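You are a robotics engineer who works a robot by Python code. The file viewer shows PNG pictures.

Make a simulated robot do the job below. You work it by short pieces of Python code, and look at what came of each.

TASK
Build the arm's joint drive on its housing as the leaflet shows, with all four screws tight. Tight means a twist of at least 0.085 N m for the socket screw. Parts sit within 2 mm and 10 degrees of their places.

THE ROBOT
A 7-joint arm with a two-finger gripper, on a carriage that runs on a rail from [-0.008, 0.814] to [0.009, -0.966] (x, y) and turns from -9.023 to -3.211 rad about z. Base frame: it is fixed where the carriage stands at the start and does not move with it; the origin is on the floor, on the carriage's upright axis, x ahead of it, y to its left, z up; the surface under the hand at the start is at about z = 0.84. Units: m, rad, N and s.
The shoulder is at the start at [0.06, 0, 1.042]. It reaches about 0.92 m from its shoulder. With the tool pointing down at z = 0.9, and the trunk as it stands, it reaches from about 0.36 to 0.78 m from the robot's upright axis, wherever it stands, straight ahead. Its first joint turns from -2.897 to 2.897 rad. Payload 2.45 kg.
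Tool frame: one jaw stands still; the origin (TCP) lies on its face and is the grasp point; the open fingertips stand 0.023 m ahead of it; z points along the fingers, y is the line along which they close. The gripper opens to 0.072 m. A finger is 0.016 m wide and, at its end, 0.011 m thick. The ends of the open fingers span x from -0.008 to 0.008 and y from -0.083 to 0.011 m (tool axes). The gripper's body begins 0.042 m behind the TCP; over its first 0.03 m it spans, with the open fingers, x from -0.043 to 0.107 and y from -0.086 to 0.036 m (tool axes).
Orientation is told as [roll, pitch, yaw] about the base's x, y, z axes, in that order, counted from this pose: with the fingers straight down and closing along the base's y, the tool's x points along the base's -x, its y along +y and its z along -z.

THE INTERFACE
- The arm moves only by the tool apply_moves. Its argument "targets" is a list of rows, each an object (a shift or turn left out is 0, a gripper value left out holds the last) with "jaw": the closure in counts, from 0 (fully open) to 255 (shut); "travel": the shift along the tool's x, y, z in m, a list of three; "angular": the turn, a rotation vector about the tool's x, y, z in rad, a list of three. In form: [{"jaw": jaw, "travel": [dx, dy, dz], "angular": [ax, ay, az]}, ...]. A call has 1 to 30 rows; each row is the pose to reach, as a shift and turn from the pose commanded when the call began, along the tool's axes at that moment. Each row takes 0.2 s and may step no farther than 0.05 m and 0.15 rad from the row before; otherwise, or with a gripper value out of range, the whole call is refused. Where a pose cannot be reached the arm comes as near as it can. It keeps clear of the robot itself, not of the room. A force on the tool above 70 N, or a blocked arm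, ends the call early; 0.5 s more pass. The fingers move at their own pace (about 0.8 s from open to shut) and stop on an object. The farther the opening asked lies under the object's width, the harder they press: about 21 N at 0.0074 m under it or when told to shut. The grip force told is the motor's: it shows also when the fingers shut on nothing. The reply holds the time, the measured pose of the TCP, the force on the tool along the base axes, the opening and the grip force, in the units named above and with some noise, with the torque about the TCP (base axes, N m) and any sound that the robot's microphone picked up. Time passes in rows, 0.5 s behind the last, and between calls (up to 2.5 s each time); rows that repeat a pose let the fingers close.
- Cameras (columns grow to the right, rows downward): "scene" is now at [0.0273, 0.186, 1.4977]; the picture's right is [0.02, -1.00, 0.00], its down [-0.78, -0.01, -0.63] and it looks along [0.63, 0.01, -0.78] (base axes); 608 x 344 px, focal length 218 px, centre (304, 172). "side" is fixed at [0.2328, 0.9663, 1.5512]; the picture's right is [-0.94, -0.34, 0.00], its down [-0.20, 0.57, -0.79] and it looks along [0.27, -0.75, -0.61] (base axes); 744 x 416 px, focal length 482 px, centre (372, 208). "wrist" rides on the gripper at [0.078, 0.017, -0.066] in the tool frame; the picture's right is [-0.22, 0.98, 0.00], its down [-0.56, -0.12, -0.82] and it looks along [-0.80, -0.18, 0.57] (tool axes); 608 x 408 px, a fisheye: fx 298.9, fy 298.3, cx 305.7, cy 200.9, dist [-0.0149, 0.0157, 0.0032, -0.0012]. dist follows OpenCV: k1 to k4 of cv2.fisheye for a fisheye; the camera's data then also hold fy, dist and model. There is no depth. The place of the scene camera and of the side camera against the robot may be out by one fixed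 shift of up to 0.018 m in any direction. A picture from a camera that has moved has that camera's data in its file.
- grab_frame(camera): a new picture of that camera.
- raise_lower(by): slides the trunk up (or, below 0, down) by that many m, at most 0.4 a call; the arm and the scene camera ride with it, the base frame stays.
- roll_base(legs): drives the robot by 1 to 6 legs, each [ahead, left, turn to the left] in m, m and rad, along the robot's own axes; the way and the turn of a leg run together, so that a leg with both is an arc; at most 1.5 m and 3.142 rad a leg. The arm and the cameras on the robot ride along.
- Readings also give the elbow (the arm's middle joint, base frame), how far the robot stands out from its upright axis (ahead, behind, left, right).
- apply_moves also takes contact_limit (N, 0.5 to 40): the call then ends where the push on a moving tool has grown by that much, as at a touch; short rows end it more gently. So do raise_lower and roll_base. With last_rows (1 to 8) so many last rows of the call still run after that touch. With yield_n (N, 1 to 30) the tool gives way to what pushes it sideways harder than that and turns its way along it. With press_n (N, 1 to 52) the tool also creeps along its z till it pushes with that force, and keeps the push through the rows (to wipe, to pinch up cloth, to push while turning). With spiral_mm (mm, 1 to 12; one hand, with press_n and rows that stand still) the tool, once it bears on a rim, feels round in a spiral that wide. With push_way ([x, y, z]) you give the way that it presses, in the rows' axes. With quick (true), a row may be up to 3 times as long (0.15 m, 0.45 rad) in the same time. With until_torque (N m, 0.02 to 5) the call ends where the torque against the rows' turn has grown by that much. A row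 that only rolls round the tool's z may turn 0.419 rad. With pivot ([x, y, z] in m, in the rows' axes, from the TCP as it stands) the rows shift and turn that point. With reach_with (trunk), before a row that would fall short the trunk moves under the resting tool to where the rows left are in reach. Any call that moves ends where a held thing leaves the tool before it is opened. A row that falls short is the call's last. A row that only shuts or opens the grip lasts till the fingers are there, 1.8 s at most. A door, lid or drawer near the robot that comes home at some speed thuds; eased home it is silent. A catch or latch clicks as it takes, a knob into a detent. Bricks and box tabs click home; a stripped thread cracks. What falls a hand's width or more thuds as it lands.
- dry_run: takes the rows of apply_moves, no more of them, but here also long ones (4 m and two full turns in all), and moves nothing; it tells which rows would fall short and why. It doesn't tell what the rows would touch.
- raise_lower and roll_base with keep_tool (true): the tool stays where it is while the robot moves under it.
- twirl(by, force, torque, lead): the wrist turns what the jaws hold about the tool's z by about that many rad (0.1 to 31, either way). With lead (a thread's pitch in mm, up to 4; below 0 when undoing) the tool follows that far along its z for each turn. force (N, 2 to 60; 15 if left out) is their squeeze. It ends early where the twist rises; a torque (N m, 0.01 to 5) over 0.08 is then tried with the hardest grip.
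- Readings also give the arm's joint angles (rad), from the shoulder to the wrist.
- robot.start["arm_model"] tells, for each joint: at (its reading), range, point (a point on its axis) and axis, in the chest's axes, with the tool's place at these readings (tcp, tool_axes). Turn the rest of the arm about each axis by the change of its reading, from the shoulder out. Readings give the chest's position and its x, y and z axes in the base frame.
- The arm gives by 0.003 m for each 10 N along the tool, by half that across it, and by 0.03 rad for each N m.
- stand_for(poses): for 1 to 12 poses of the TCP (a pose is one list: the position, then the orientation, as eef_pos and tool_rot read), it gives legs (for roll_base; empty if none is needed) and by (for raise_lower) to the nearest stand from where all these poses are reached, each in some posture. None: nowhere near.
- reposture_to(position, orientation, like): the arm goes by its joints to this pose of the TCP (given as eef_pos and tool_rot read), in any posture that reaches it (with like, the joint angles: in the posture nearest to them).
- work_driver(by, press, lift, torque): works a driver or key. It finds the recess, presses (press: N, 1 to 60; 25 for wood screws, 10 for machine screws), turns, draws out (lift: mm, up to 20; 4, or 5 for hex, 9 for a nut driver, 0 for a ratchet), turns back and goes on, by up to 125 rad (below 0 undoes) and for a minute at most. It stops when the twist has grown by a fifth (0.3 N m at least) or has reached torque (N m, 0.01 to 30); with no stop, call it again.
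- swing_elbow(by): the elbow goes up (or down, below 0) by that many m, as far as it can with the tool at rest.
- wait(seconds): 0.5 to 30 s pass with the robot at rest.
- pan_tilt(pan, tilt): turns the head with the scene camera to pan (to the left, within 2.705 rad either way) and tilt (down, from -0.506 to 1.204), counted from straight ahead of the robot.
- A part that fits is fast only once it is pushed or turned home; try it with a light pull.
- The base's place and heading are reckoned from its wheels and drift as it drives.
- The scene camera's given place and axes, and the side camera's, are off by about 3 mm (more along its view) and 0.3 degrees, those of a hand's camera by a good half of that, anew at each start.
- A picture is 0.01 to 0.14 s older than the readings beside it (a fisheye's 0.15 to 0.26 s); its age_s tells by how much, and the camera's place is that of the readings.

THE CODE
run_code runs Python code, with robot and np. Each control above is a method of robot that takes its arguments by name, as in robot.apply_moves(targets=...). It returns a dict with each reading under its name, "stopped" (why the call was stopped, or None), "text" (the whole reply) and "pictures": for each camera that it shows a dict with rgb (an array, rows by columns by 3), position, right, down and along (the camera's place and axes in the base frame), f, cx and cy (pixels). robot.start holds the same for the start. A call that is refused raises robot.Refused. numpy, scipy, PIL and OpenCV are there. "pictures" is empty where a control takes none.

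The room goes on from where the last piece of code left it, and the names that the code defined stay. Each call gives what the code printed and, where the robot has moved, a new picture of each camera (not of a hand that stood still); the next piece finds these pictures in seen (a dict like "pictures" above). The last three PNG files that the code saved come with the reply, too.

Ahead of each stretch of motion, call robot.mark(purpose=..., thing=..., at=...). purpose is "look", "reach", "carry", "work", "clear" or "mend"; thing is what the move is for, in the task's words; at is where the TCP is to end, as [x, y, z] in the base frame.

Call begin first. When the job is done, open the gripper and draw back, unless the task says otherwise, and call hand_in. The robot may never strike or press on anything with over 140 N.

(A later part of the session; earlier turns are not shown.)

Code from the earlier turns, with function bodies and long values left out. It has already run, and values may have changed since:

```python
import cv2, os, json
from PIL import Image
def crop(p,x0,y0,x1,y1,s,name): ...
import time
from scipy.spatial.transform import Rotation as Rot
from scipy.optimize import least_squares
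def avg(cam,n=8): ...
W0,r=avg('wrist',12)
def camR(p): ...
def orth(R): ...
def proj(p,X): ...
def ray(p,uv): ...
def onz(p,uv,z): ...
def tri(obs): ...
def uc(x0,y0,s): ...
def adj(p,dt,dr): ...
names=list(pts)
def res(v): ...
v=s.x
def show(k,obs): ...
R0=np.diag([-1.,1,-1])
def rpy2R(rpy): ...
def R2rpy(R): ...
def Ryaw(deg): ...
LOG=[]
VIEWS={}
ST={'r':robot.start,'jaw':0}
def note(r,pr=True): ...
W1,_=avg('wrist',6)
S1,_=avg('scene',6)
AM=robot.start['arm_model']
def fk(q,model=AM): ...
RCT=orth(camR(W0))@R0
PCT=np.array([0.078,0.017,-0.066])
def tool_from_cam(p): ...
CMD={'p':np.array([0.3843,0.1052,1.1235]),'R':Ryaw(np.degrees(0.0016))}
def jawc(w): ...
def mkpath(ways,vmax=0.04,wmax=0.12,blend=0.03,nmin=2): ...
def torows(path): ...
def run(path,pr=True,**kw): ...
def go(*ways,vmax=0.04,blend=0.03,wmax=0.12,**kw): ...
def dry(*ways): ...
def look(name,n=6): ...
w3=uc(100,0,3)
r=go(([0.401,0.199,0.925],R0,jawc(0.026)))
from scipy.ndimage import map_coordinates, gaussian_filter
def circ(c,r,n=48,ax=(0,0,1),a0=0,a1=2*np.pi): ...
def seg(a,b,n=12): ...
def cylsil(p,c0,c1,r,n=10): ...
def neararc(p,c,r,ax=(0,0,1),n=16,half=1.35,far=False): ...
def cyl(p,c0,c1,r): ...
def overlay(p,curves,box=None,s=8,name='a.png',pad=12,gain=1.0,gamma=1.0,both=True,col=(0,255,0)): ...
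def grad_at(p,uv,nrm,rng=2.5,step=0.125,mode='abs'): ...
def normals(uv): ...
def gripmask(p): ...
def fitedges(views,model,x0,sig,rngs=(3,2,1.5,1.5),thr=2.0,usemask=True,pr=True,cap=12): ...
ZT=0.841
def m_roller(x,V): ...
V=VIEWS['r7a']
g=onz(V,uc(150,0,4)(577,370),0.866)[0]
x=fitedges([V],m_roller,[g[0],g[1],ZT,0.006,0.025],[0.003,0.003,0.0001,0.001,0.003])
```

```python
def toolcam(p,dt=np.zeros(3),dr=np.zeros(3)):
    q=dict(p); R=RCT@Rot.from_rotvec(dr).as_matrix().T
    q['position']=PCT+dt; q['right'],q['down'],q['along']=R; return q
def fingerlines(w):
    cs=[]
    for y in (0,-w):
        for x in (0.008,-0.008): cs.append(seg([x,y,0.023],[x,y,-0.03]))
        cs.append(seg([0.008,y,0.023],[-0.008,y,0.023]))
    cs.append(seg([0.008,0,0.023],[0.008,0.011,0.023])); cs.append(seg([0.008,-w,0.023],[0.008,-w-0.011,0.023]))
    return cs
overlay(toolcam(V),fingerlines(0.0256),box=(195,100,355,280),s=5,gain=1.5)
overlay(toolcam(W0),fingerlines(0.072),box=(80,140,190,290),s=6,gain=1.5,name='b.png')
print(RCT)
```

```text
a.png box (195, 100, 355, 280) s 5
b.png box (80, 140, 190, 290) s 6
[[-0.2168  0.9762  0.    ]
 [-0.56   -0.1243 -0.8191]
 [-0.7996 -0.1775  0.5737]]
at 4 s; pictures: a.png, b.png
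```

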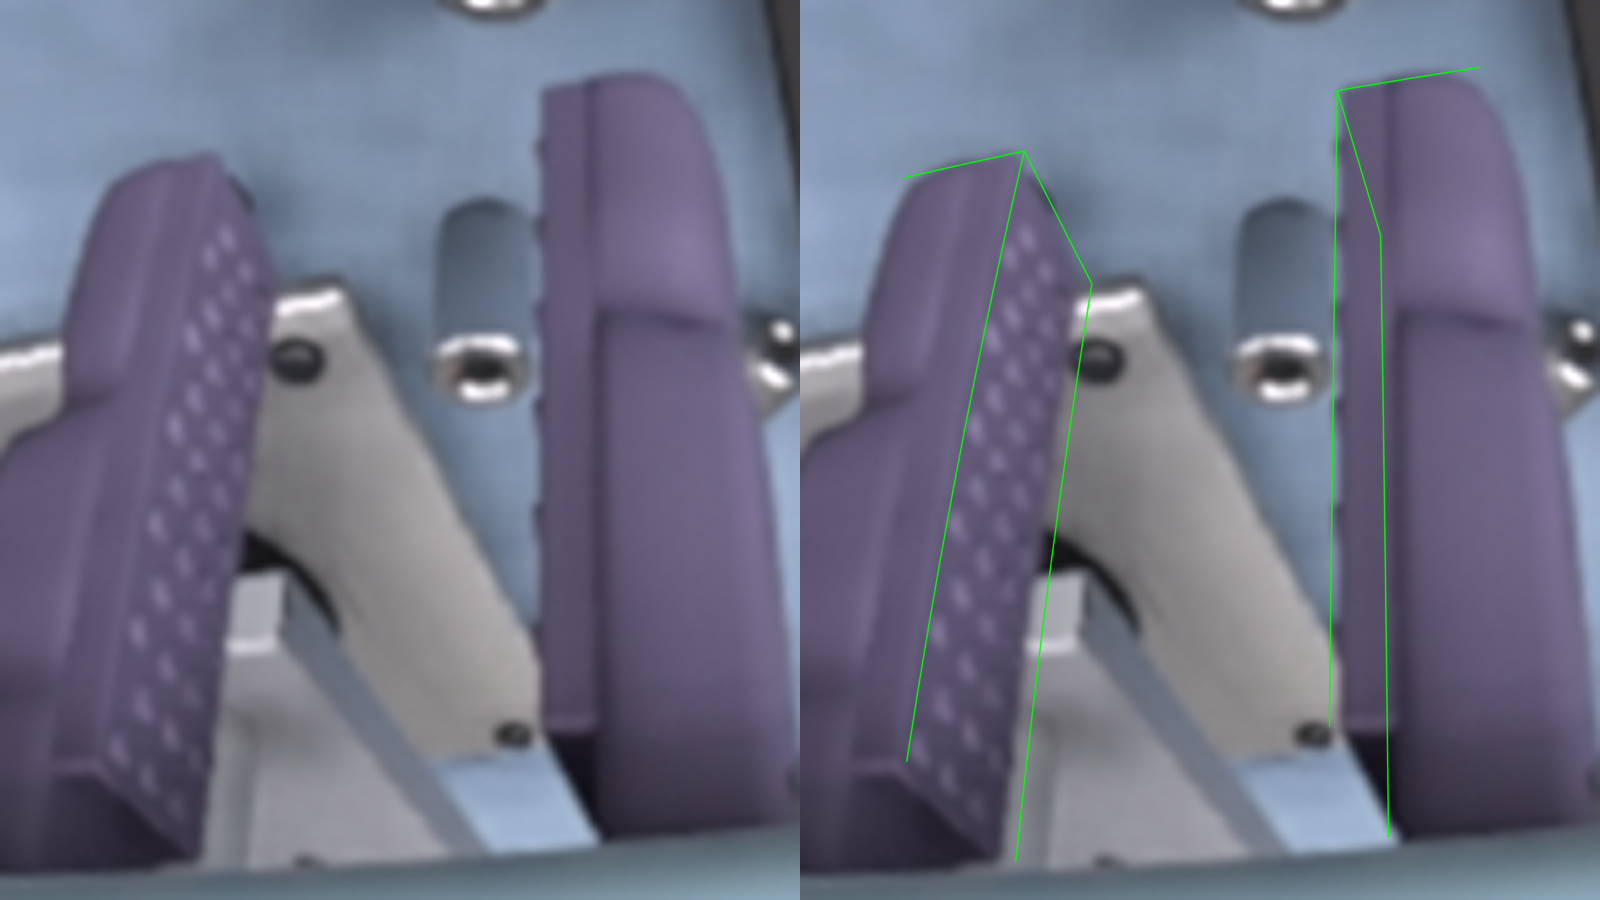

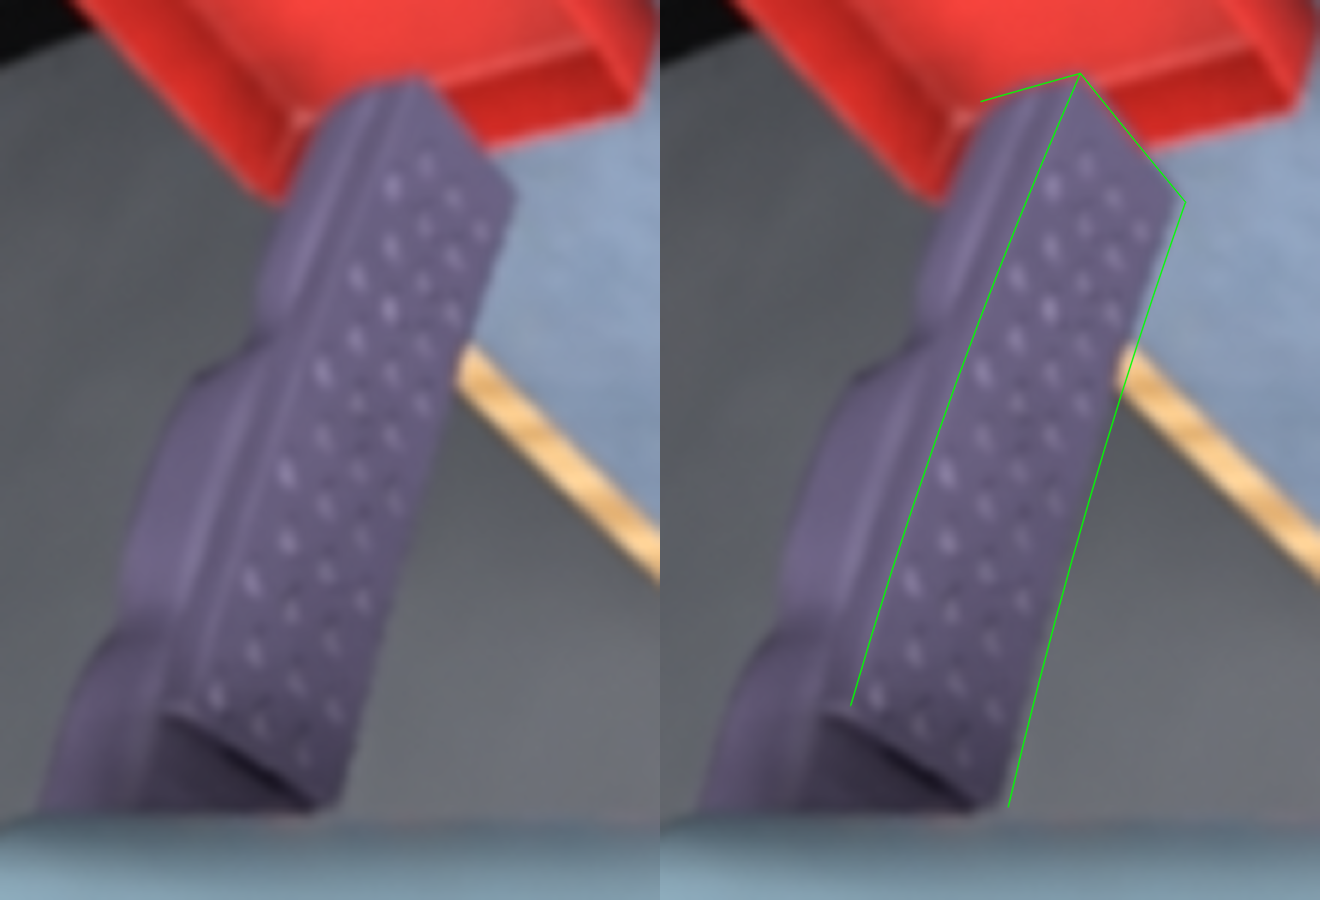

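```python
robot.mark(purpose='reach',thing='first roller',at=[0.4015,0.201,0.876])
p=CMD['p']+[0.0018,0.0010,-0.0475]
r=go((p,None,jawc(0.024)),vmax=0.02)
V=look('r7b')
r=run([(p,CMD['R'],255)])
V2=look('r7c')
crop(V,240,80,360,190,7,'a.png');crop(V2,240,80,360,190,7,'b.png')
```

```text
t 5.2 pos [0.4032, 0.1995, 0.8778] rot [-0.001, 0.002, -0.006] F [-0.6, 0.5, 0.4] T [0.02, 0.02, -0.01] w 0.0236 0.1 STOP: None
   | joints allow a turn about the tool's z of: [5.585, -4.014]
r7b cmd [0.4028 0.2    0.8775] [0. 0. 0.] cam-> [0.4028 0.2013 0.879 ] [-0.0006  0.0015 -0.0081] fk [ 0.4031  0.0034 -0.1642] [ 0.0001  0.0014 -0.0043] chest [-0.0017, 0.1982, 1.0427]
t 5.7 pos [0.4032, 0.1995, 0.8778] rot [-0.001, 0.002, -0.006] F [0.7, -0.4, -0.4] T [0.03, 0.0, 0.02] w 0.0131 21.4 STOP: None
   | mean force: [0.04, 0.27, -0.18] | joints allow a turn about the tool's z of: [5.585, -4.014]
r7c cmd [0.4028 0.2    0.8775] [0. 0. 0.] cam-> [0.4029 0.2013 0.879 ] [-0.0006  0.0015 -0.0081] fk [ 0.4031  0.0034 -0.1642] [ 0.0001  0.0014 -0.0043] chest [-0.0015, 0.1981, 1.0427]
at 6 s; pictures: scene, wrist, side, a.png, b.png
```

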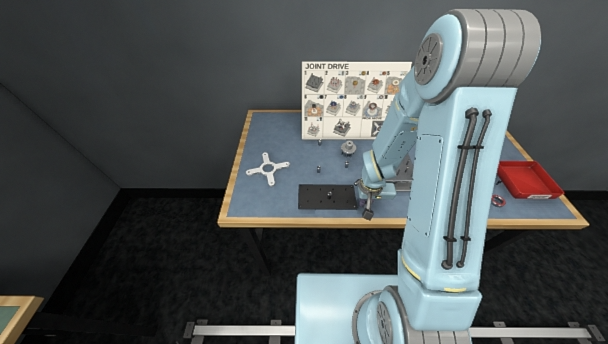

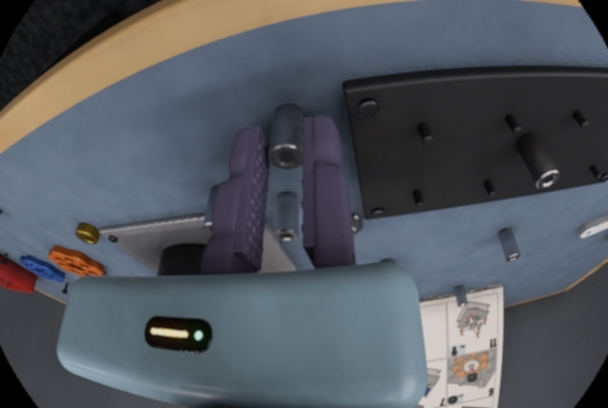

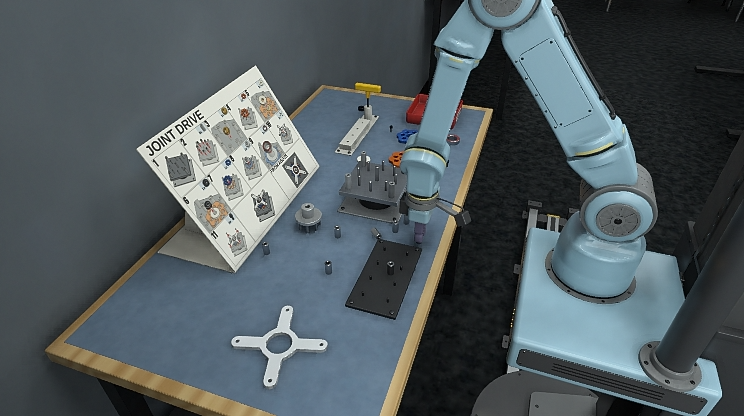

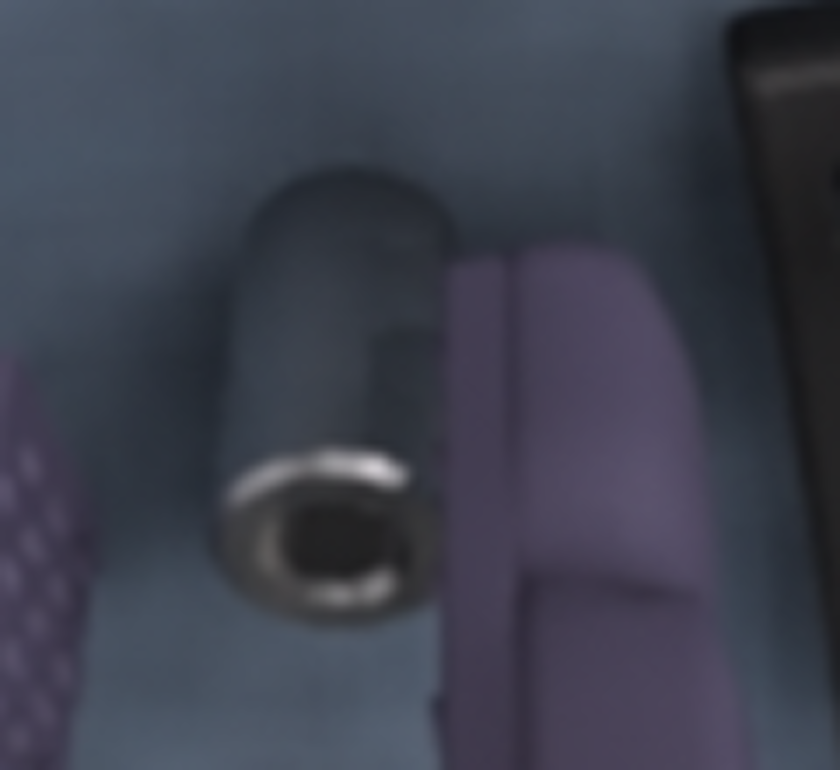

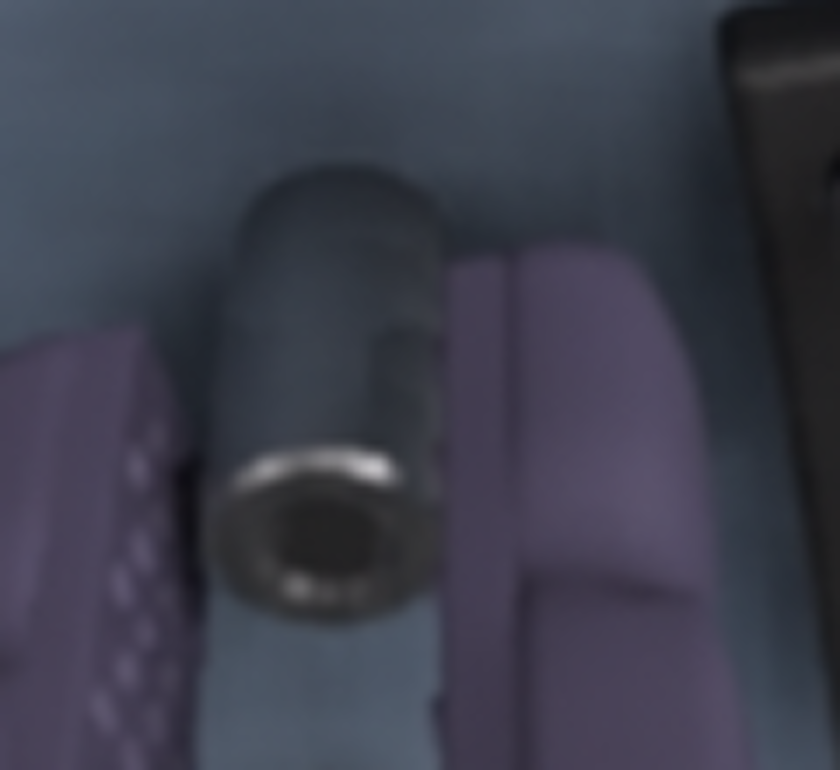

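```python
V3=look('r7d')
print(robot.grab_frame(camera='wrist')['taken'], V3['age_s'],V2['age_s'],V['age_s'])
def shift(A,B,box):
    x0,y0,x1,y1=box
    a_=cv2.cvtColor(A['f32'].astype(np.float32),cv2.COLOR_RGB2GRAY)[y0:y1,x0:x1]; b_=cv2.cvtColor(B['f32'].astype(np.float32),cv2.COLOR_RGB2GRAY)[y0:y1,x0:x1]
    M=np.eye(2,3,dtype=np.float32); cv2.findTransformECC(a_,b_,M,cv2.MOTION_TRANSLATION,(3,100,1e-6),None,1); return M[:,2]
print(shift(V,V2,(335,70,400,125)),shift(V2,V3,(335,70,400,125)),shift(V,V2,(500,130,570,200)),shift(V2,V3,(500,130,570,200)))
for l in LOG: print(l['time_s'],l['joint angles'],l['robot x, y, heading'],l['trunk travel left (down, up)'])
T=toolcam(V3)
def m_held(x,V):
    c0=np.array([x[0],x[1],x[2]]); c1=c0-[0,0,x[4]]
    return cylsil(V,c0-[0,0,0.002],c1+[0,0,0.001],x[3],14)+[neararc(V,c0-[0,0,0.0005],x[3],half=1.5),neararc(V,c1+[0,0,0.0005],x[3],far=True,half=1.5),circ(c1,x[5])]
x=fitedges([T],m_held,[0,-0.0068,0.037,0.007,0.025,0.0042],[0.002,0.001,0.002,0.00002,0.002,0.001],rngs=(2,1.5,1.2,1.2),thr=1)
overlay(T,m_held(x,T),s=10,gain=2)
```

```text
r7d cmd [0.4028 0.2    0.8775] [0. 0. 0.] cam-> [0.4029 0.2013 0.879 ] [-0.0006  0.0015 -0.0081] fk [ 0.4031  0.0034 -0.1642] [ 0.0001  0.0014 -0.0043] chest [-0.0015, 0.1981, 1.0427]
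 0.228 0.228 0.213
[-1.0054 -0.6568] [ 0.0073 -0.0026] [-0.2375 -0.3547] [-0.0011  0.002 ]
1.8 [0.236, 0.016, -0.04, 2.124, -0.321, 1.175, -0.599] [-0.0022, 0.1944, 0.0] [-0.525, 0.065]
3.9 [0.009, 0.414, 0.019, 2.391, -0.126, 0.391, -0.059] [-0.0018, 0.1974, -0.002] [-0.525, 0.065]
5.2 [0.0, 0.543, 0.012, 2.402, -0.089, 0.229, -0.012] [-0.0018, 0.1974, -0.002] [-0.525, 0.065]
5.7 [0.0, 0.543, 0.012, 2.402, -0.089, 0.229, -0.012] [-0.0018, 0.1974, -0.002] [-0.525, 0.065]
fit [-0.4544 -7.8829 37.2461  6.9977 24.2908  4.2992] 
 sd [0.6859 0.2563 1.0047 0.0198 0.3252 0.0594] n 64 med px 0.15
a.png box (256, 90, 317, 177) s 10
at 6 s; pictures: a.png
```

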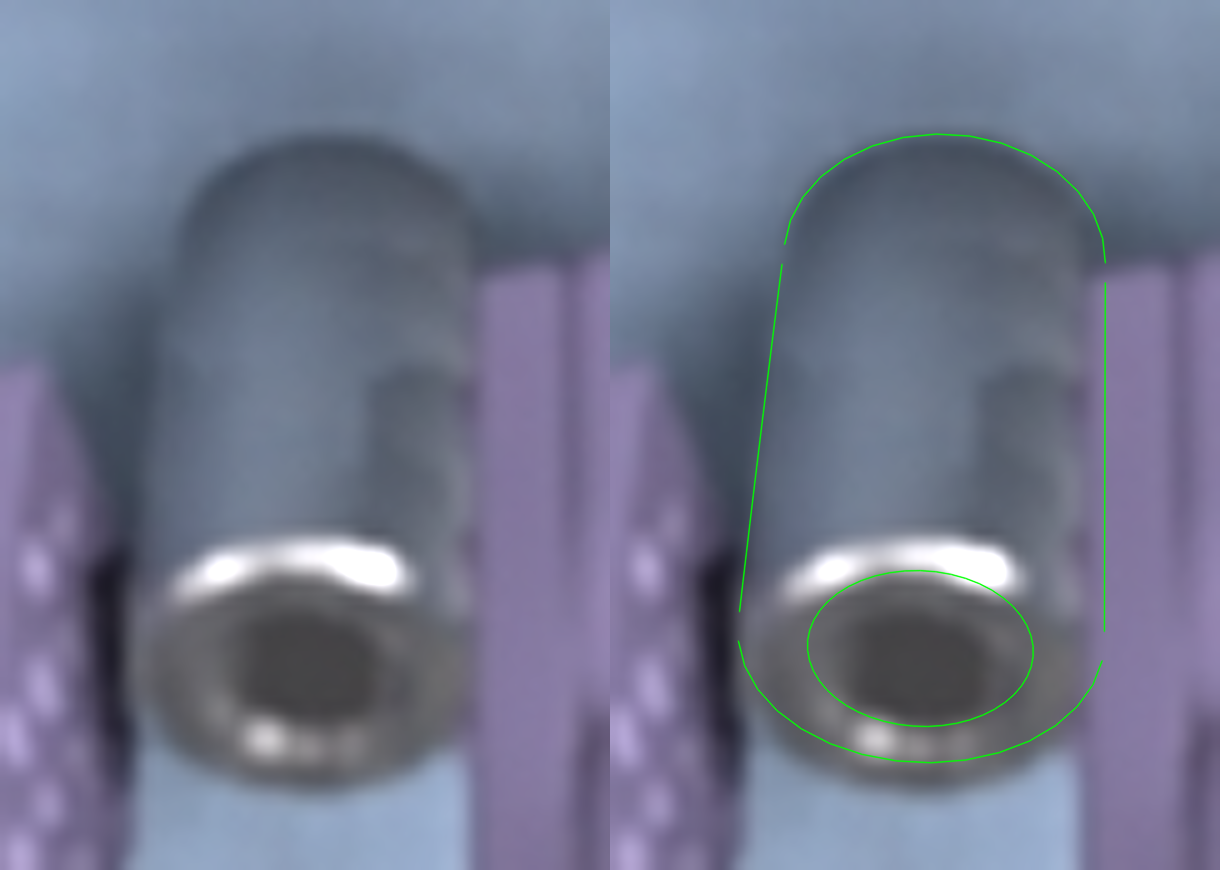

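```python
def go(*ways,vmax=0.04,blend=0.03,wmax=0.12,tail=True,**kw):
    path=mkpath(ways,vmax=vmax,blend=blend,wmax=wmax)
    if tail:
        (pa,Ra,ja),(pb,Rb,jb)=(path[-2] if len(path)>1 else (CMD['p'],CMD['R'],ST['jaw'])),path[-1]
        dq=Rot.from_matrix(Rb.T@Ra).as_rotvec()
        path=path[:-1]+[(pb+(pa-pb)*f,Rb@Rot.from_rotvec(dq*f).as_matrix(),jb) for f in (0.12,0.0)]
    return run(path,**kw)
robot.mark(purpose='carry',thing='roller onto its pin',at=[0.539,0.135,0.938])
p0=CMD['p'].copy()
r=go((p0+[0,0,0.05],None),([0.45,0.18,0.992],None),([0.52,0.143,0.992],None),([0.539,0.135,0.975],None))
V=look('h1')
crop(V,120,0,480,280,4,'a.png')
```

```text
t 8.1 pos [0.5385, 0.1342, 0.9748] rot [-0.001, 0.0, -0.006] F [-0.1, 0.6, -0.9] T [0.01, 0.01, -0.01] w 0.0128 21.0 STOP: None
   | joints allow a turn about the tool's z of: [5.411, -3.316]
h1 cmd [0.539 0.135 0.975] [0. 0. 0.] cam-> [0.5372 0.1338 0.9725] [ 0.001   0.0009 -0.0072] fk [ 0.5399 -0.0634 -0.0677] [-0.0011  0.0005 -0.0061] chest [-0.0015, 0.1981, 1.0427]
at 8 s; pictures: scene, wrist, side, a.png
```

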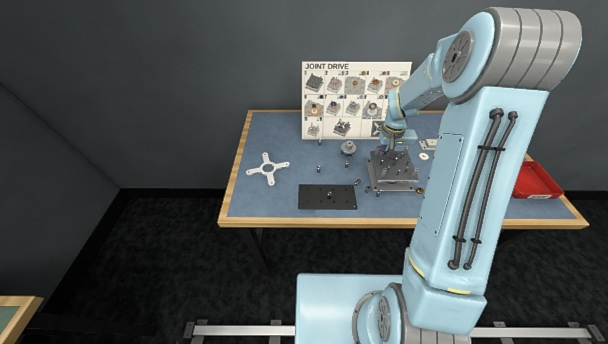

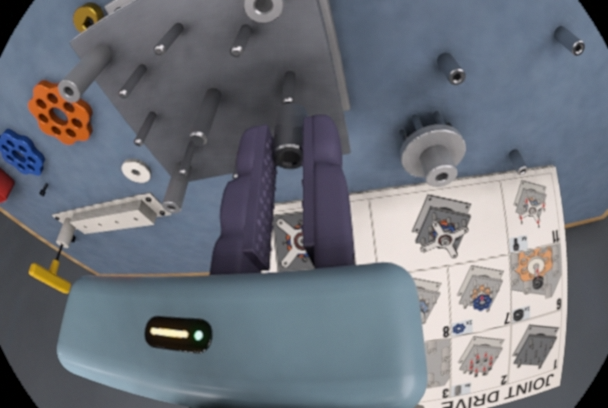

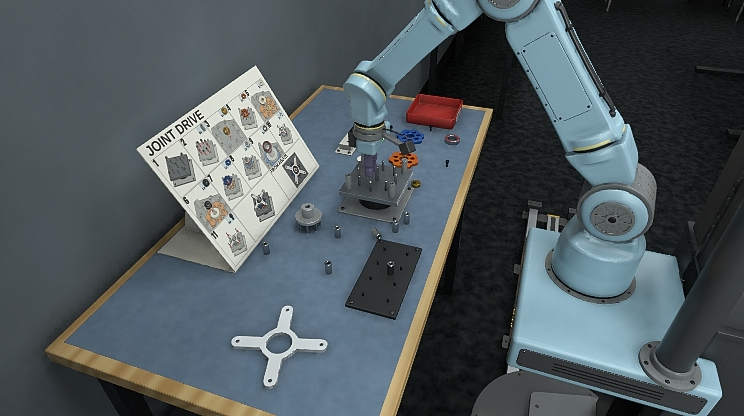

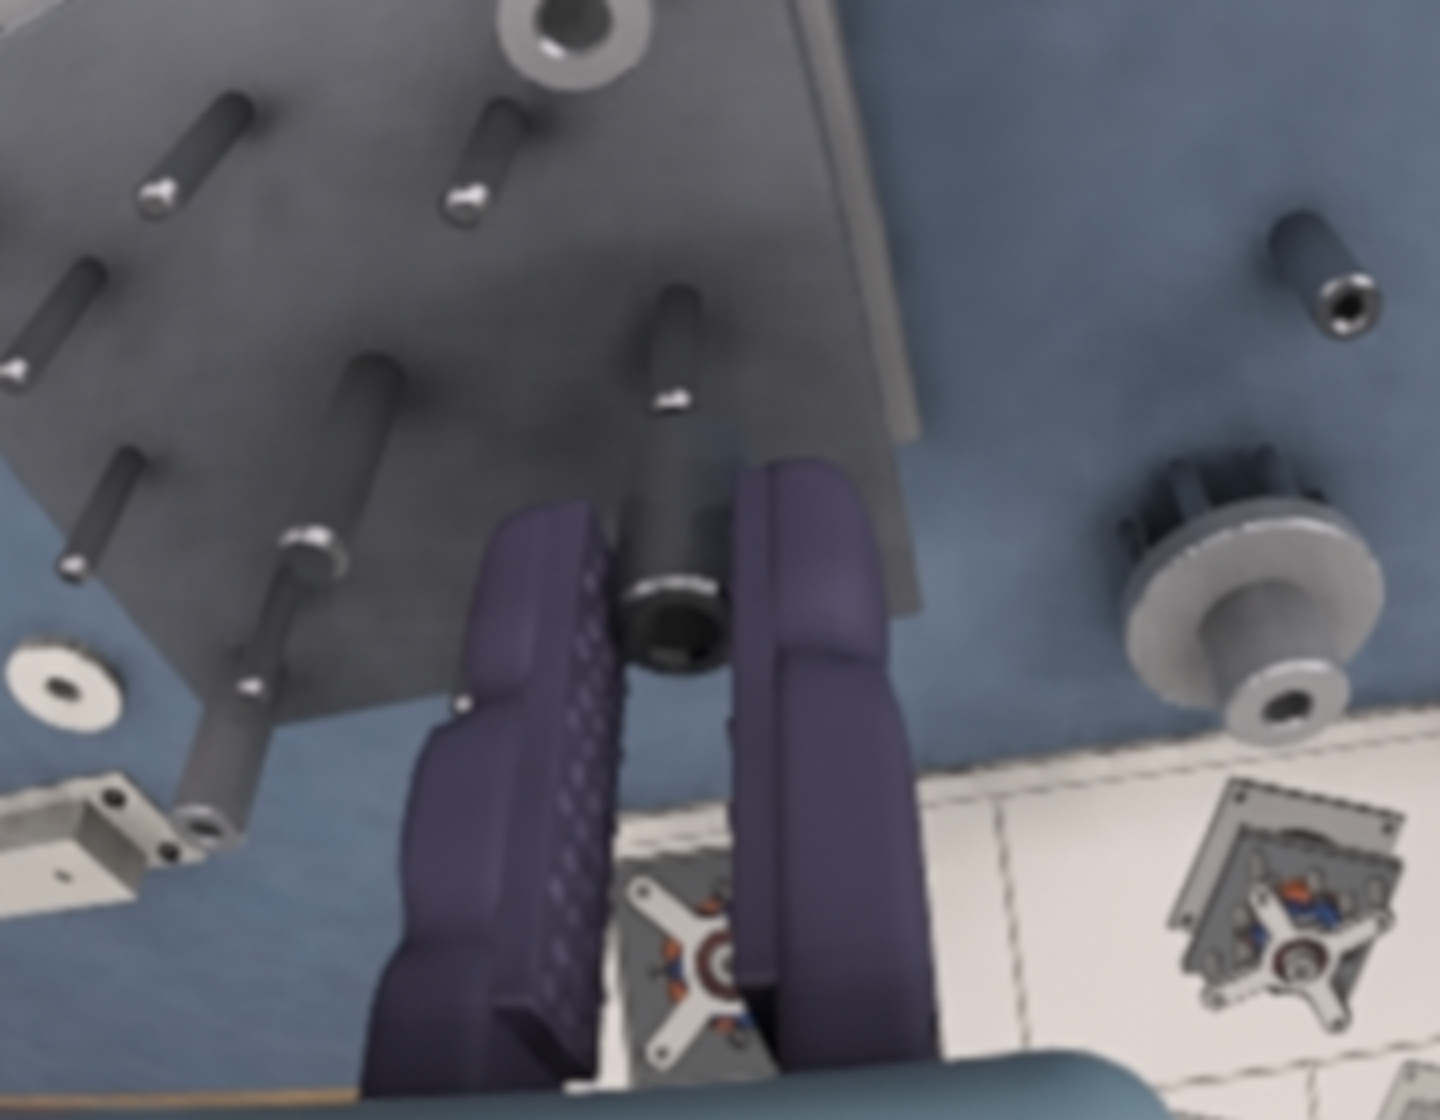

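```python
Vb=look('h1b'); print('settle shift',shift(V,Vb,(400,100,470,190)),shift(V,Vb,(140,10,260,70)))
def occl(cam,X,cyls,boxes=()):
    """True where X is visible. cyls: (cx,cy,z0,z1,r); boxes: (centre,half,yaw)"""
    o=np.asarray(cam['position'],float); D=o-X; Ln=np.linalg.norm(D,axis=1); D=D/Ln[:,None]; vis=np.ones(len(X),bool)
    for cx,cy,z0,z1,rr in cyls:
        m=X[:,:2]-[cx,cy]; a_=(D[:,:2]**2).sum(1); b_=(m*D[:,:2]).sum(1); c_=(m**2).sum(1)-rr*rr; dis=b_*b_-a_*c_
        sq=np.sqrt(np.maximum(dis,0)); t0=(-b_-sq)/a_; t1=(-b_+sq)/a_
        ta=(z0-X[:,2])/D[:,2]; tb=(z1-X[:,2])/D[:,2]; lo=np.maximum(np.maximum(t0,np.minimum(ta,tb)),0); hi=np.minimum(np.minimum(t1,np.maximum(ta,tb)),Ln)
        vis&=~((dis>0)&(hi>lo))
    for c_,h,yw in boxes:
        Q=Rot.from_euler('z',yw).as_matrix(); Xl=(X-c_)@Q; Dl=D@Q; Dl=np.where(np.abs(Dl)<1e-9,1e-9,Dl)
        ta=(-np.array(h)-Xl)/Dl; tb=(np.array(h)-Xl)/Dl; lo=np.maximum(np.minimum(ta,tb).max(1),0); hi=np.minimum(np.maximum(ta,tb).min(1),Ln)
        vis&=~(hi>lo+0.001)
    return vis
HN=['cx','cy','zp','yaw','half','post','rpost','hpost','rhole','rc','rpin','hpin','rsh','hsh','bhalf','zb','bolt','th']
H0=dict(cx=0.5387,cy=0.079,zp=0.9005,yaw=0.009,half=0.068,post=0.0516,rpost=0.007,hpost=0.0358,rhole=0.0033,rc=0.048,rpin=0.0025,hpin=0.027,rsh=0.004,hsh=0.0358,bhalf=0.0725,zb=0.845,bolt=0.0635,th=0.009)
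def hpt(H,x,y,z=0):
    c,s=np.cos(H['yaw']),np.sin(H['yaw']); return np.array([H['cx']+c*x-s*y,H['cy']+s*x+c*y,H['zp']+z])
def pin(H,k,z=0): return hpt(H,H['rc']*np.cos(k*np.pi/4),H['rc']*np.sin(k*np.pi/4),z)
PS=[(1,1),(-1,1),(-1,-1),(1,-1)]
def post(H,k,z=0): return hpt(H,H['post']*PS[k][0],H['post']*PS[k][1],z)
def hcurves(H,cam,rollers=(),extra=(),skip_pins=False,vis=True,shaft=True):
    cy_=[]; items=[]
    for k in range(4):
        b_=post(H,k); t_=post(H,k,H['hpost']); cy_.append((b_[0],b_[1],b_[2],t_[2],H['rpost']))
        items+=[(len(cy_)-1,c) for c in cylsil(cam,b_+[0,0,0.004],t_,H['rpost'],10)+[circ(t_,H['rpost']-0.0001,28),circ(t_,H['rhole'],16)]]
    for k in range(8):
        b_=pin(H,k); rr=0.007 if k in rollers else H['rpin']; hh=0.026 if k in rollers else H['hpin']; cy_.append((b_[0],b_[1],b_[2],b_[2]+hh,rr))
        if not skip_pins: items+=[(len(cy_)-1,c) for c in cylsil(cam,b_+[0,0,0.001],b_+[0,0,hh-0.003],rr,10)+[neararc(cam,b_,rr,n=7,half=1.1)]]
    b_=hpt(H,0,0); cy_.append((b_[0],b_[1],b_[2],b_[2]+H['hsh'],H['rsh']))
    h=H['half']
    for k in range(4):
        a_,b_=np.array(PS[k]),np.array(PS[(k+1)%4]); n_=(a_+b_)/2
        far=(cam['position']-hpt(H,*(n_*h)))[:2]@(hpt(H,*n_)-hpt(H,0,0))[:2]<0
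        s_=seg(hpt(H,*(a_*h),0 if far else -H['th']),hpt(H,*(b_*h),0 if far else -H['th']),44)[2:-2]; items.append((-1,s_))
    out=[]; box=[(hpt(H,0,0,-H['th']/2),[h,h,H['th']/2],H['yaw'])]
    for own,c in items:
        if not vis: out.append(c); continue
        cl=[(q[0],q[1],q[2],q[3]+0.0012,q[4]+0.0012) for i,q in enumerate(cy_) if i!=own]+list(extra)
        out.append((c,'abs',occl(cam,c,cl,box if own==-2 else ())))
    return out
def heldmask(p,poly):
    gm=gripmask(p); cv2.fillPoly(gm,[np.array(poly,np.int32)],1)
heldmask(Vb,[[265,98],[312,98],[312,175],[265,175]])
def camv(V,d):
    q={k:V[k] for k in ('f','cx','cy','fy','dist','model') if k in V}; Q=Rot.from_rotvec(d[3:]).as_matrix()
    q['position']=V['position']+d[:3]
    for k in ('right','down','along'): q[k]=Q@V[k]
    return q
overlay(Vb,hcurves(H0,Vb,vis=False),box=(40,0,380,230),s=4,gain=1.5,both=False)
overlay(W1,hcurves(H0,W1,vis=False),box=(235,30,385,190),s=6,gain=1.3,both=False,name='b.png')
```

```text
h1b cmd [0.539 0.135 0.975] [0. 0. 0.] cam-> [0.5372 0.1338 0.9725] [ 0.001   0.0009 -0.0072] fk [ 0.5399 -0.0634 -0.0677] [-0.0011  0.0005 -0.0061] chest [-0.0015, 0.1981, 1.0427]
settle shift [0.0001 0.0046] [-0.0026  0.0018]
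a.png box (40, 0, 380, 230) s 4
b.png box (235, 30, 385, 190) s 6
at 8 s; pictures: a.png, b.png
```

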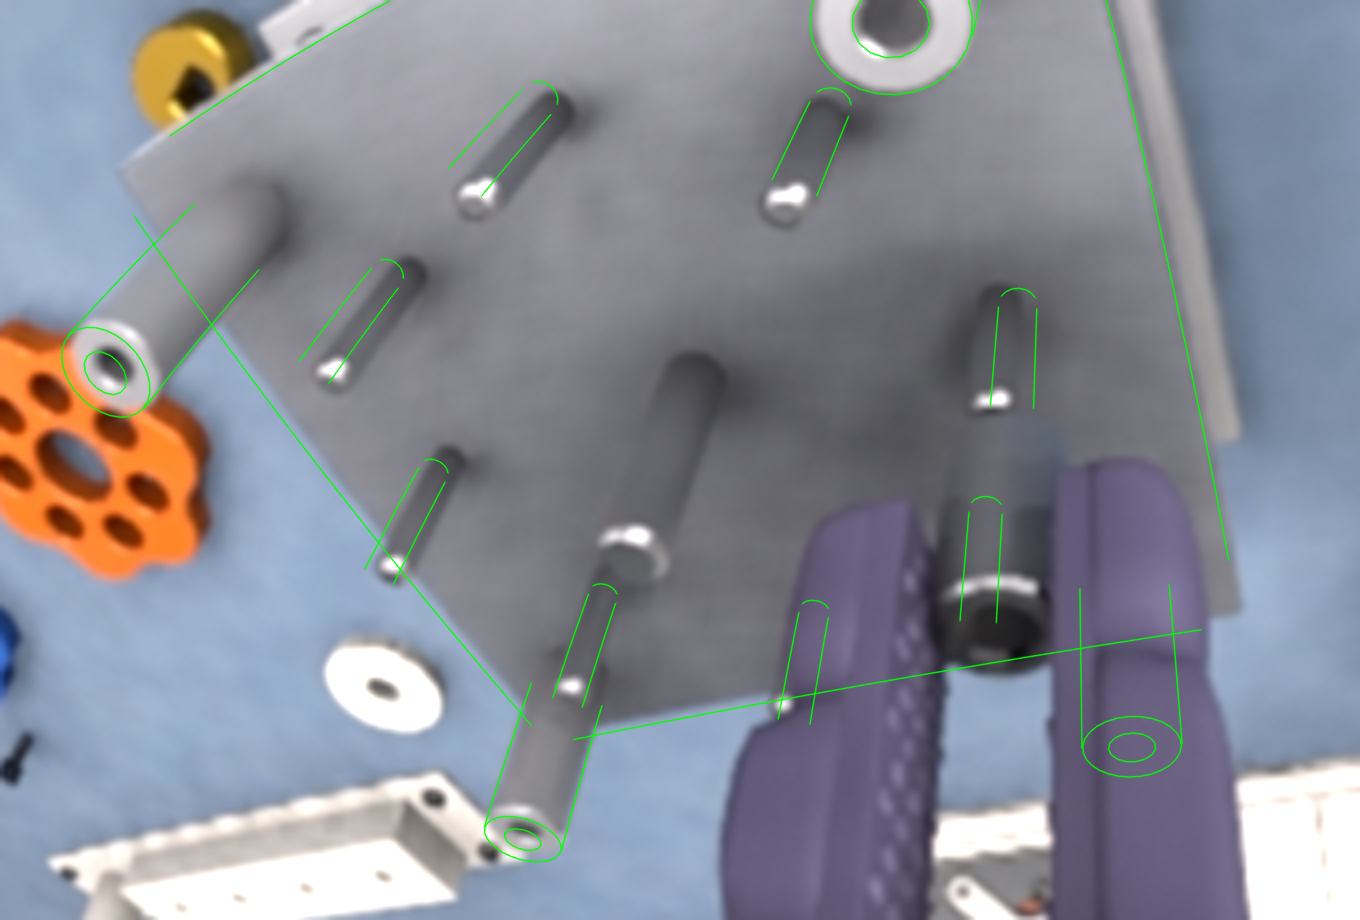

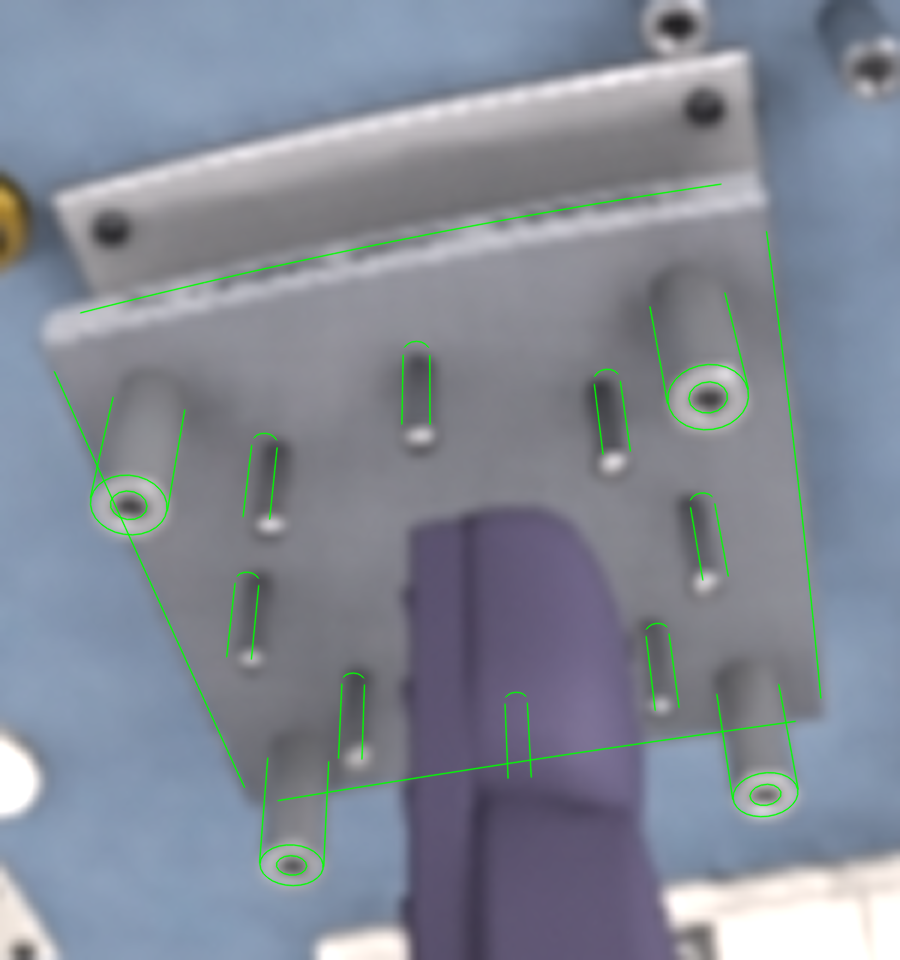

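```python
H0.update(rc=0.046,half=0.069)
free=['post','rpost','hpost','rhole','rc','rpin','half','th']
views=[W0,W1,VIEWS['h1b']]
for i,V in enumerate(views): V['idx']=i
def m_h(x,V):
    H=dict(H0); H.update(zip(free,x)); i=len(free)+6*V['idx']; cam=camv(V,x[i:i+6])
    return cam,hcurves(H,cam)
x0=[H0[k] for k in free]+[0,0.003,0,0,0,0]+[0]*12
sg=[0.001,0.0005,0.002,0.0005,0.002,0.0005,0.002,0.002]+[0.0015,0.0015,0.0015,0.003,0.003,0.003]*3
t=time.time(); x=fitedges(views,m_h,x0,sg,rngs=(2.5,1.5,1.2),thr=1.2,cap=6); print(time.time()-t)
print(dict(zip(free,np.round(x*1000,2))))
cam,cs=m_h(x,Vb); H1=dict(H0); H1.update(zip(free,x))
cam['rgb']=Vb['rgb'];cam['f32']=Vb['f32']
overlay(cam,[c[0] for c in cs]+[circ(pin(H1,k,0.027),0.0018) for k in range(8)]+[circ(hpt(H1,0,0,0.0358),0.004),circ(hpt(H1,0,0,0),0.004)],box=(40,0,380,230),s=4,gain=1.5,both=False)
```

```text
fit [51.593   7.0139 35.7729  2.551  45.5139  2.8759 68.859  13.1555  0.1302  1.6595 -2.2488  5.5077 -1.6367 -0.2716 -0.6201 -1.6651  0.2559  4.5885  0.1657
  1.638  -0.7205  0.5425  1.5799 -4.0691 -3.8659 -0.4333] 
 sd [0.1359 0.0313 0.1194 0.0425 0.121  0.0209 0.1836 0.2197 0.6804 0.5363 0.8168 1.0679 1.0926 0.6741 0.6858 0.4083 0.8077 1.1171 1.2274 0.6607 0.2431 0.2404
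 0.3942 1.0209 0.8668 0.4851] n 1335 med px 0.22
181.1903166770935
{'post': np.float64(51.59), 'rpost': np.float64(7.01), 'hpost': np.float64(35.77), 'rhole': np.float64(2.55), 'rc': np.float64(45.51), 'rpin': np.float64(2.88), 'half': np.float64(68.86), 'th': np.float64(13.16)}
a.png box (40, 0, 380, 230) s 4
at 8 s; pictures: a.png
```

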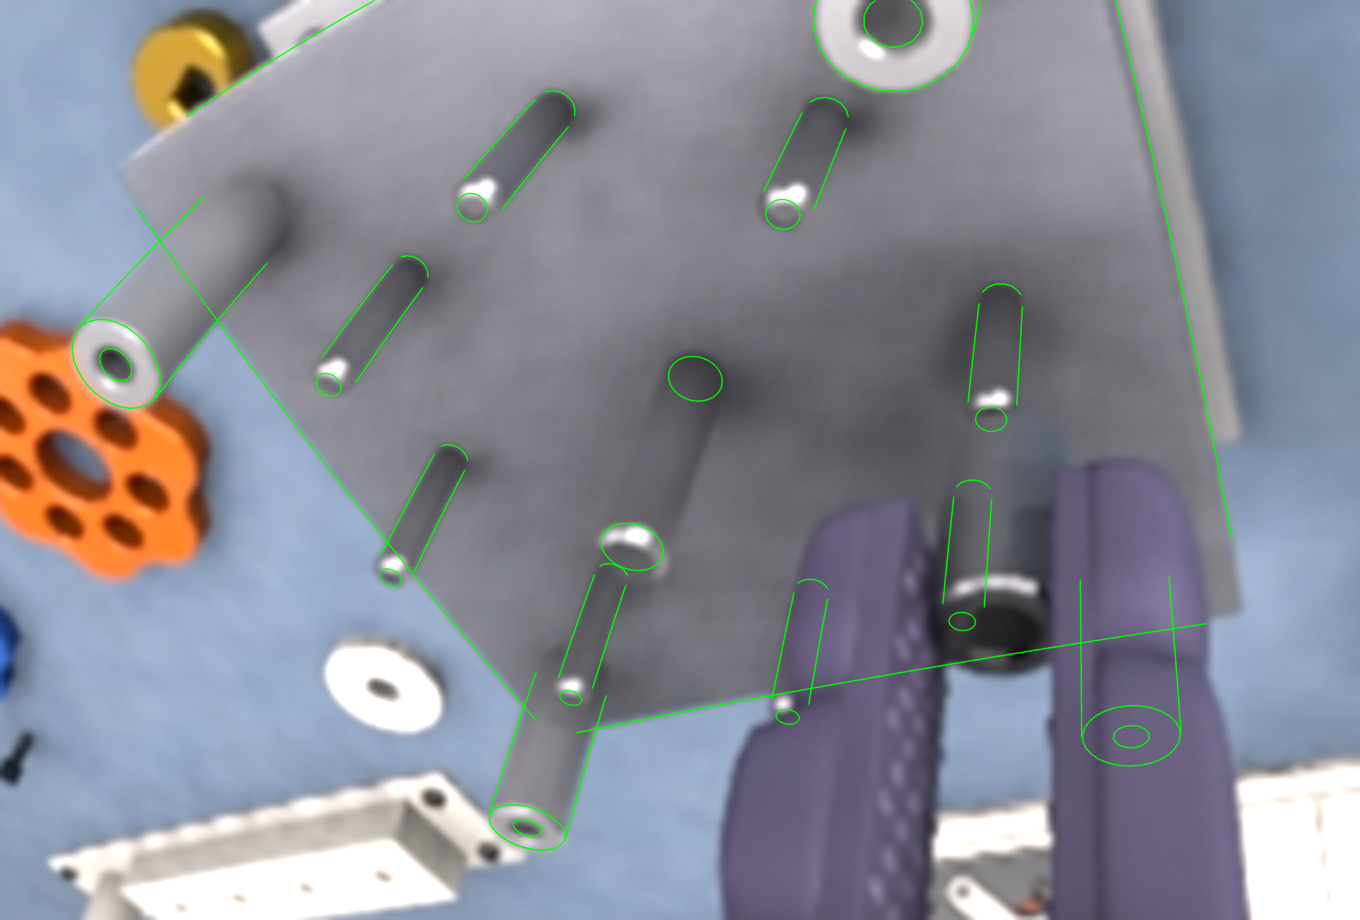

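```python
FLAG={'vis':True}
def fitedges(views,model,x0,sig,rngs=(3,2,1.5,1.5,1.2),thr=1.5,usemask=True,pr=True,cap=8,xs=None,spx=0.3):
    x0=np.array(x0,float); x=x0.copy() if xs is None else np.array(xs,float); sig=np.array(sig,float)
    def ev(x,V):
        o=model(x,V); cam,cs=o if isinstance(o,tuple) else (V,o)
        cs=[c if isinstance(c,tuple) else (c,'abs',None) for c in cs]
        return proj(cam,np.vstack([c[0] for c in cs])),cs
    for rng in rngs:
        Js=[];rs=[];ws=[];info=[]
        for V in views:
            FLAG['vis']=True; UV,cs=ev(x,V); i=0; N=[];O=[];Wt=[];H,Wd=V['rgb'].shape[:2]
            for ci,c in enumerate(cs):
                uv=UV[i:i+len(c[0])]; i+=len(uv); n=normals(uv); off,m=grad_at(V,uv,n,rng,mode=c[1])
                w=np.where(m>thr,np.minimum(m,cap)/cap,0)*((uv[:,0]>3)&(uv[:,0]<Wd-4)&(uv[:,1]>3)&(uv[:,1]<H-4))
                if len(c)>2 and c[2] is not None: w=w*c[2]
                if usemask and V.get('model')=='fisheye': w=w*(gripmask(V)[np.clip(uv[:,1].round().astype(int),0,H-1),np.clip(uv[:,0].round().astype(int),0,Wd-1)]==0)
                N.append(n);O.append(off);Wt.append(w); info.append((V,ci,uv,n,off,w))
            N=np.vstack(N); J=np.zeros((len(N),len(x))); FLAG['vis']=False
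            for j in range(len(x)):
                xx=x.copy(); xx[j]+=sig[j]*1e-2; J[:,j]=np.sum((ev(xx,V)[0]-UV)*N,1)/1e-2
            FLAG['vis']=True
            Js.append(J);rs.append(np.concatenate(O));ws.append(np.concatenate(Wt))
        J=np.vstack(Js); r=np.concatenate(rs); w=np.concatenate(ws); z=(x-x0)/sig; dz=np.zeros(len(x))
        for it in range(15):
            e=r-J@dz; sc=max(spx,rng*0.7**it*0.6); ww=w**2/(1+(e/sc)**2)/spx**2
            A=J.T@(J*ww[:,None])+np.eye(len(x)); dz=np.linalg.solve(A,J.T@(ww*r)-z)
        x=x+dz*sig
    sd=np.sqrt(np.diag(np.linalg.inv(A)))*sig; FLAG['info']=info; FLAG['sd']=sd
    if pr: print('fit',np.round(x*1000,2),'\n sd',np.round(sd*1000,2),'n',(w>0).sum(),'med px',round(float(np.median(np.abs(e[w>0]))),2))
    return x
def showfit(V,box,s=4,name='a.png',gain=1.5,gamma=1.0):
    x0,y0,x1,y1=box; im=cv2.resize(V['f32'].astype(np.float32)[y0:y1,x0:x1],None,fx=s,fy=s,interpolation=cv2.INTER_CUBIC)
    im=np.clip(255*(np.clip(im*gain,0,255)/255)**gamma,0,255).astype(np.uint8)
    for VV,ci,uv,n,off,w in FLAG['info']:
        if VV is not V: continue
        f=lambda u: np.round(((u-[x0,y0]+0.5)*s-0.5)*16).astype(np.int32)
        cv2.polylines(im,[f(uv)],False,(0,255,0),1,cv2.LINE_AA,4)
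        for q,ww in zip(f(uv+n*off[:,None]),w):
            if ww>0: cv2.circle(im,(int(q[0]),int(q[1])),int(16*(1+ww)),(255,0,0),-1,cv2.LINE_AA,4)
    Image.fromarray(im).save(name)
def m_h(x,V):
    H=dict(H0); H.update(zip(free,x)); i=len(free)+6*V['idx']; cam=camv(V,x[i:i+6])
    return cam,hcurves(H,cam,vis=FLAG['vis'])
t=time.time(); x=fitedges(views,m_h,x0,sg,rngs=(3,2.5,2,1.5),thr=1.2,cap=6,xs=x); print(time.time()-t)
showfit(Vb,(40,0,380,230)); showfit(W0,(390,20,540,170),s=7,name='b.png',gain=1.3)
crop(Vb,175,75,235,155,14,'c.png')
```

```text
fit [51.58  6.97 35.81  2.58 45.51  2.87 68.88 13.02  0.13  1.57 -2.28  5.86 -1.72 -0.26 -0.7  -1.76  0.16  4.85 -0.27  1.74 -0.79  0.6   1.62 -4.28 -4.24 -0.3 ] 
 sd [0.13 0.03 0.11 0.03 0.12 0.02 0.18 0.18 0.66 0.5  0.8  0.9  0.91 0.56 0.66 0.35 0.79 0.94 1.04 0.55 0.23 0.22 0.38 0.76 0.64 0.36] n 1379 med px 0.21
1.8941469192504883
at 8 s; pictures: a.png, b.png, c.png
```

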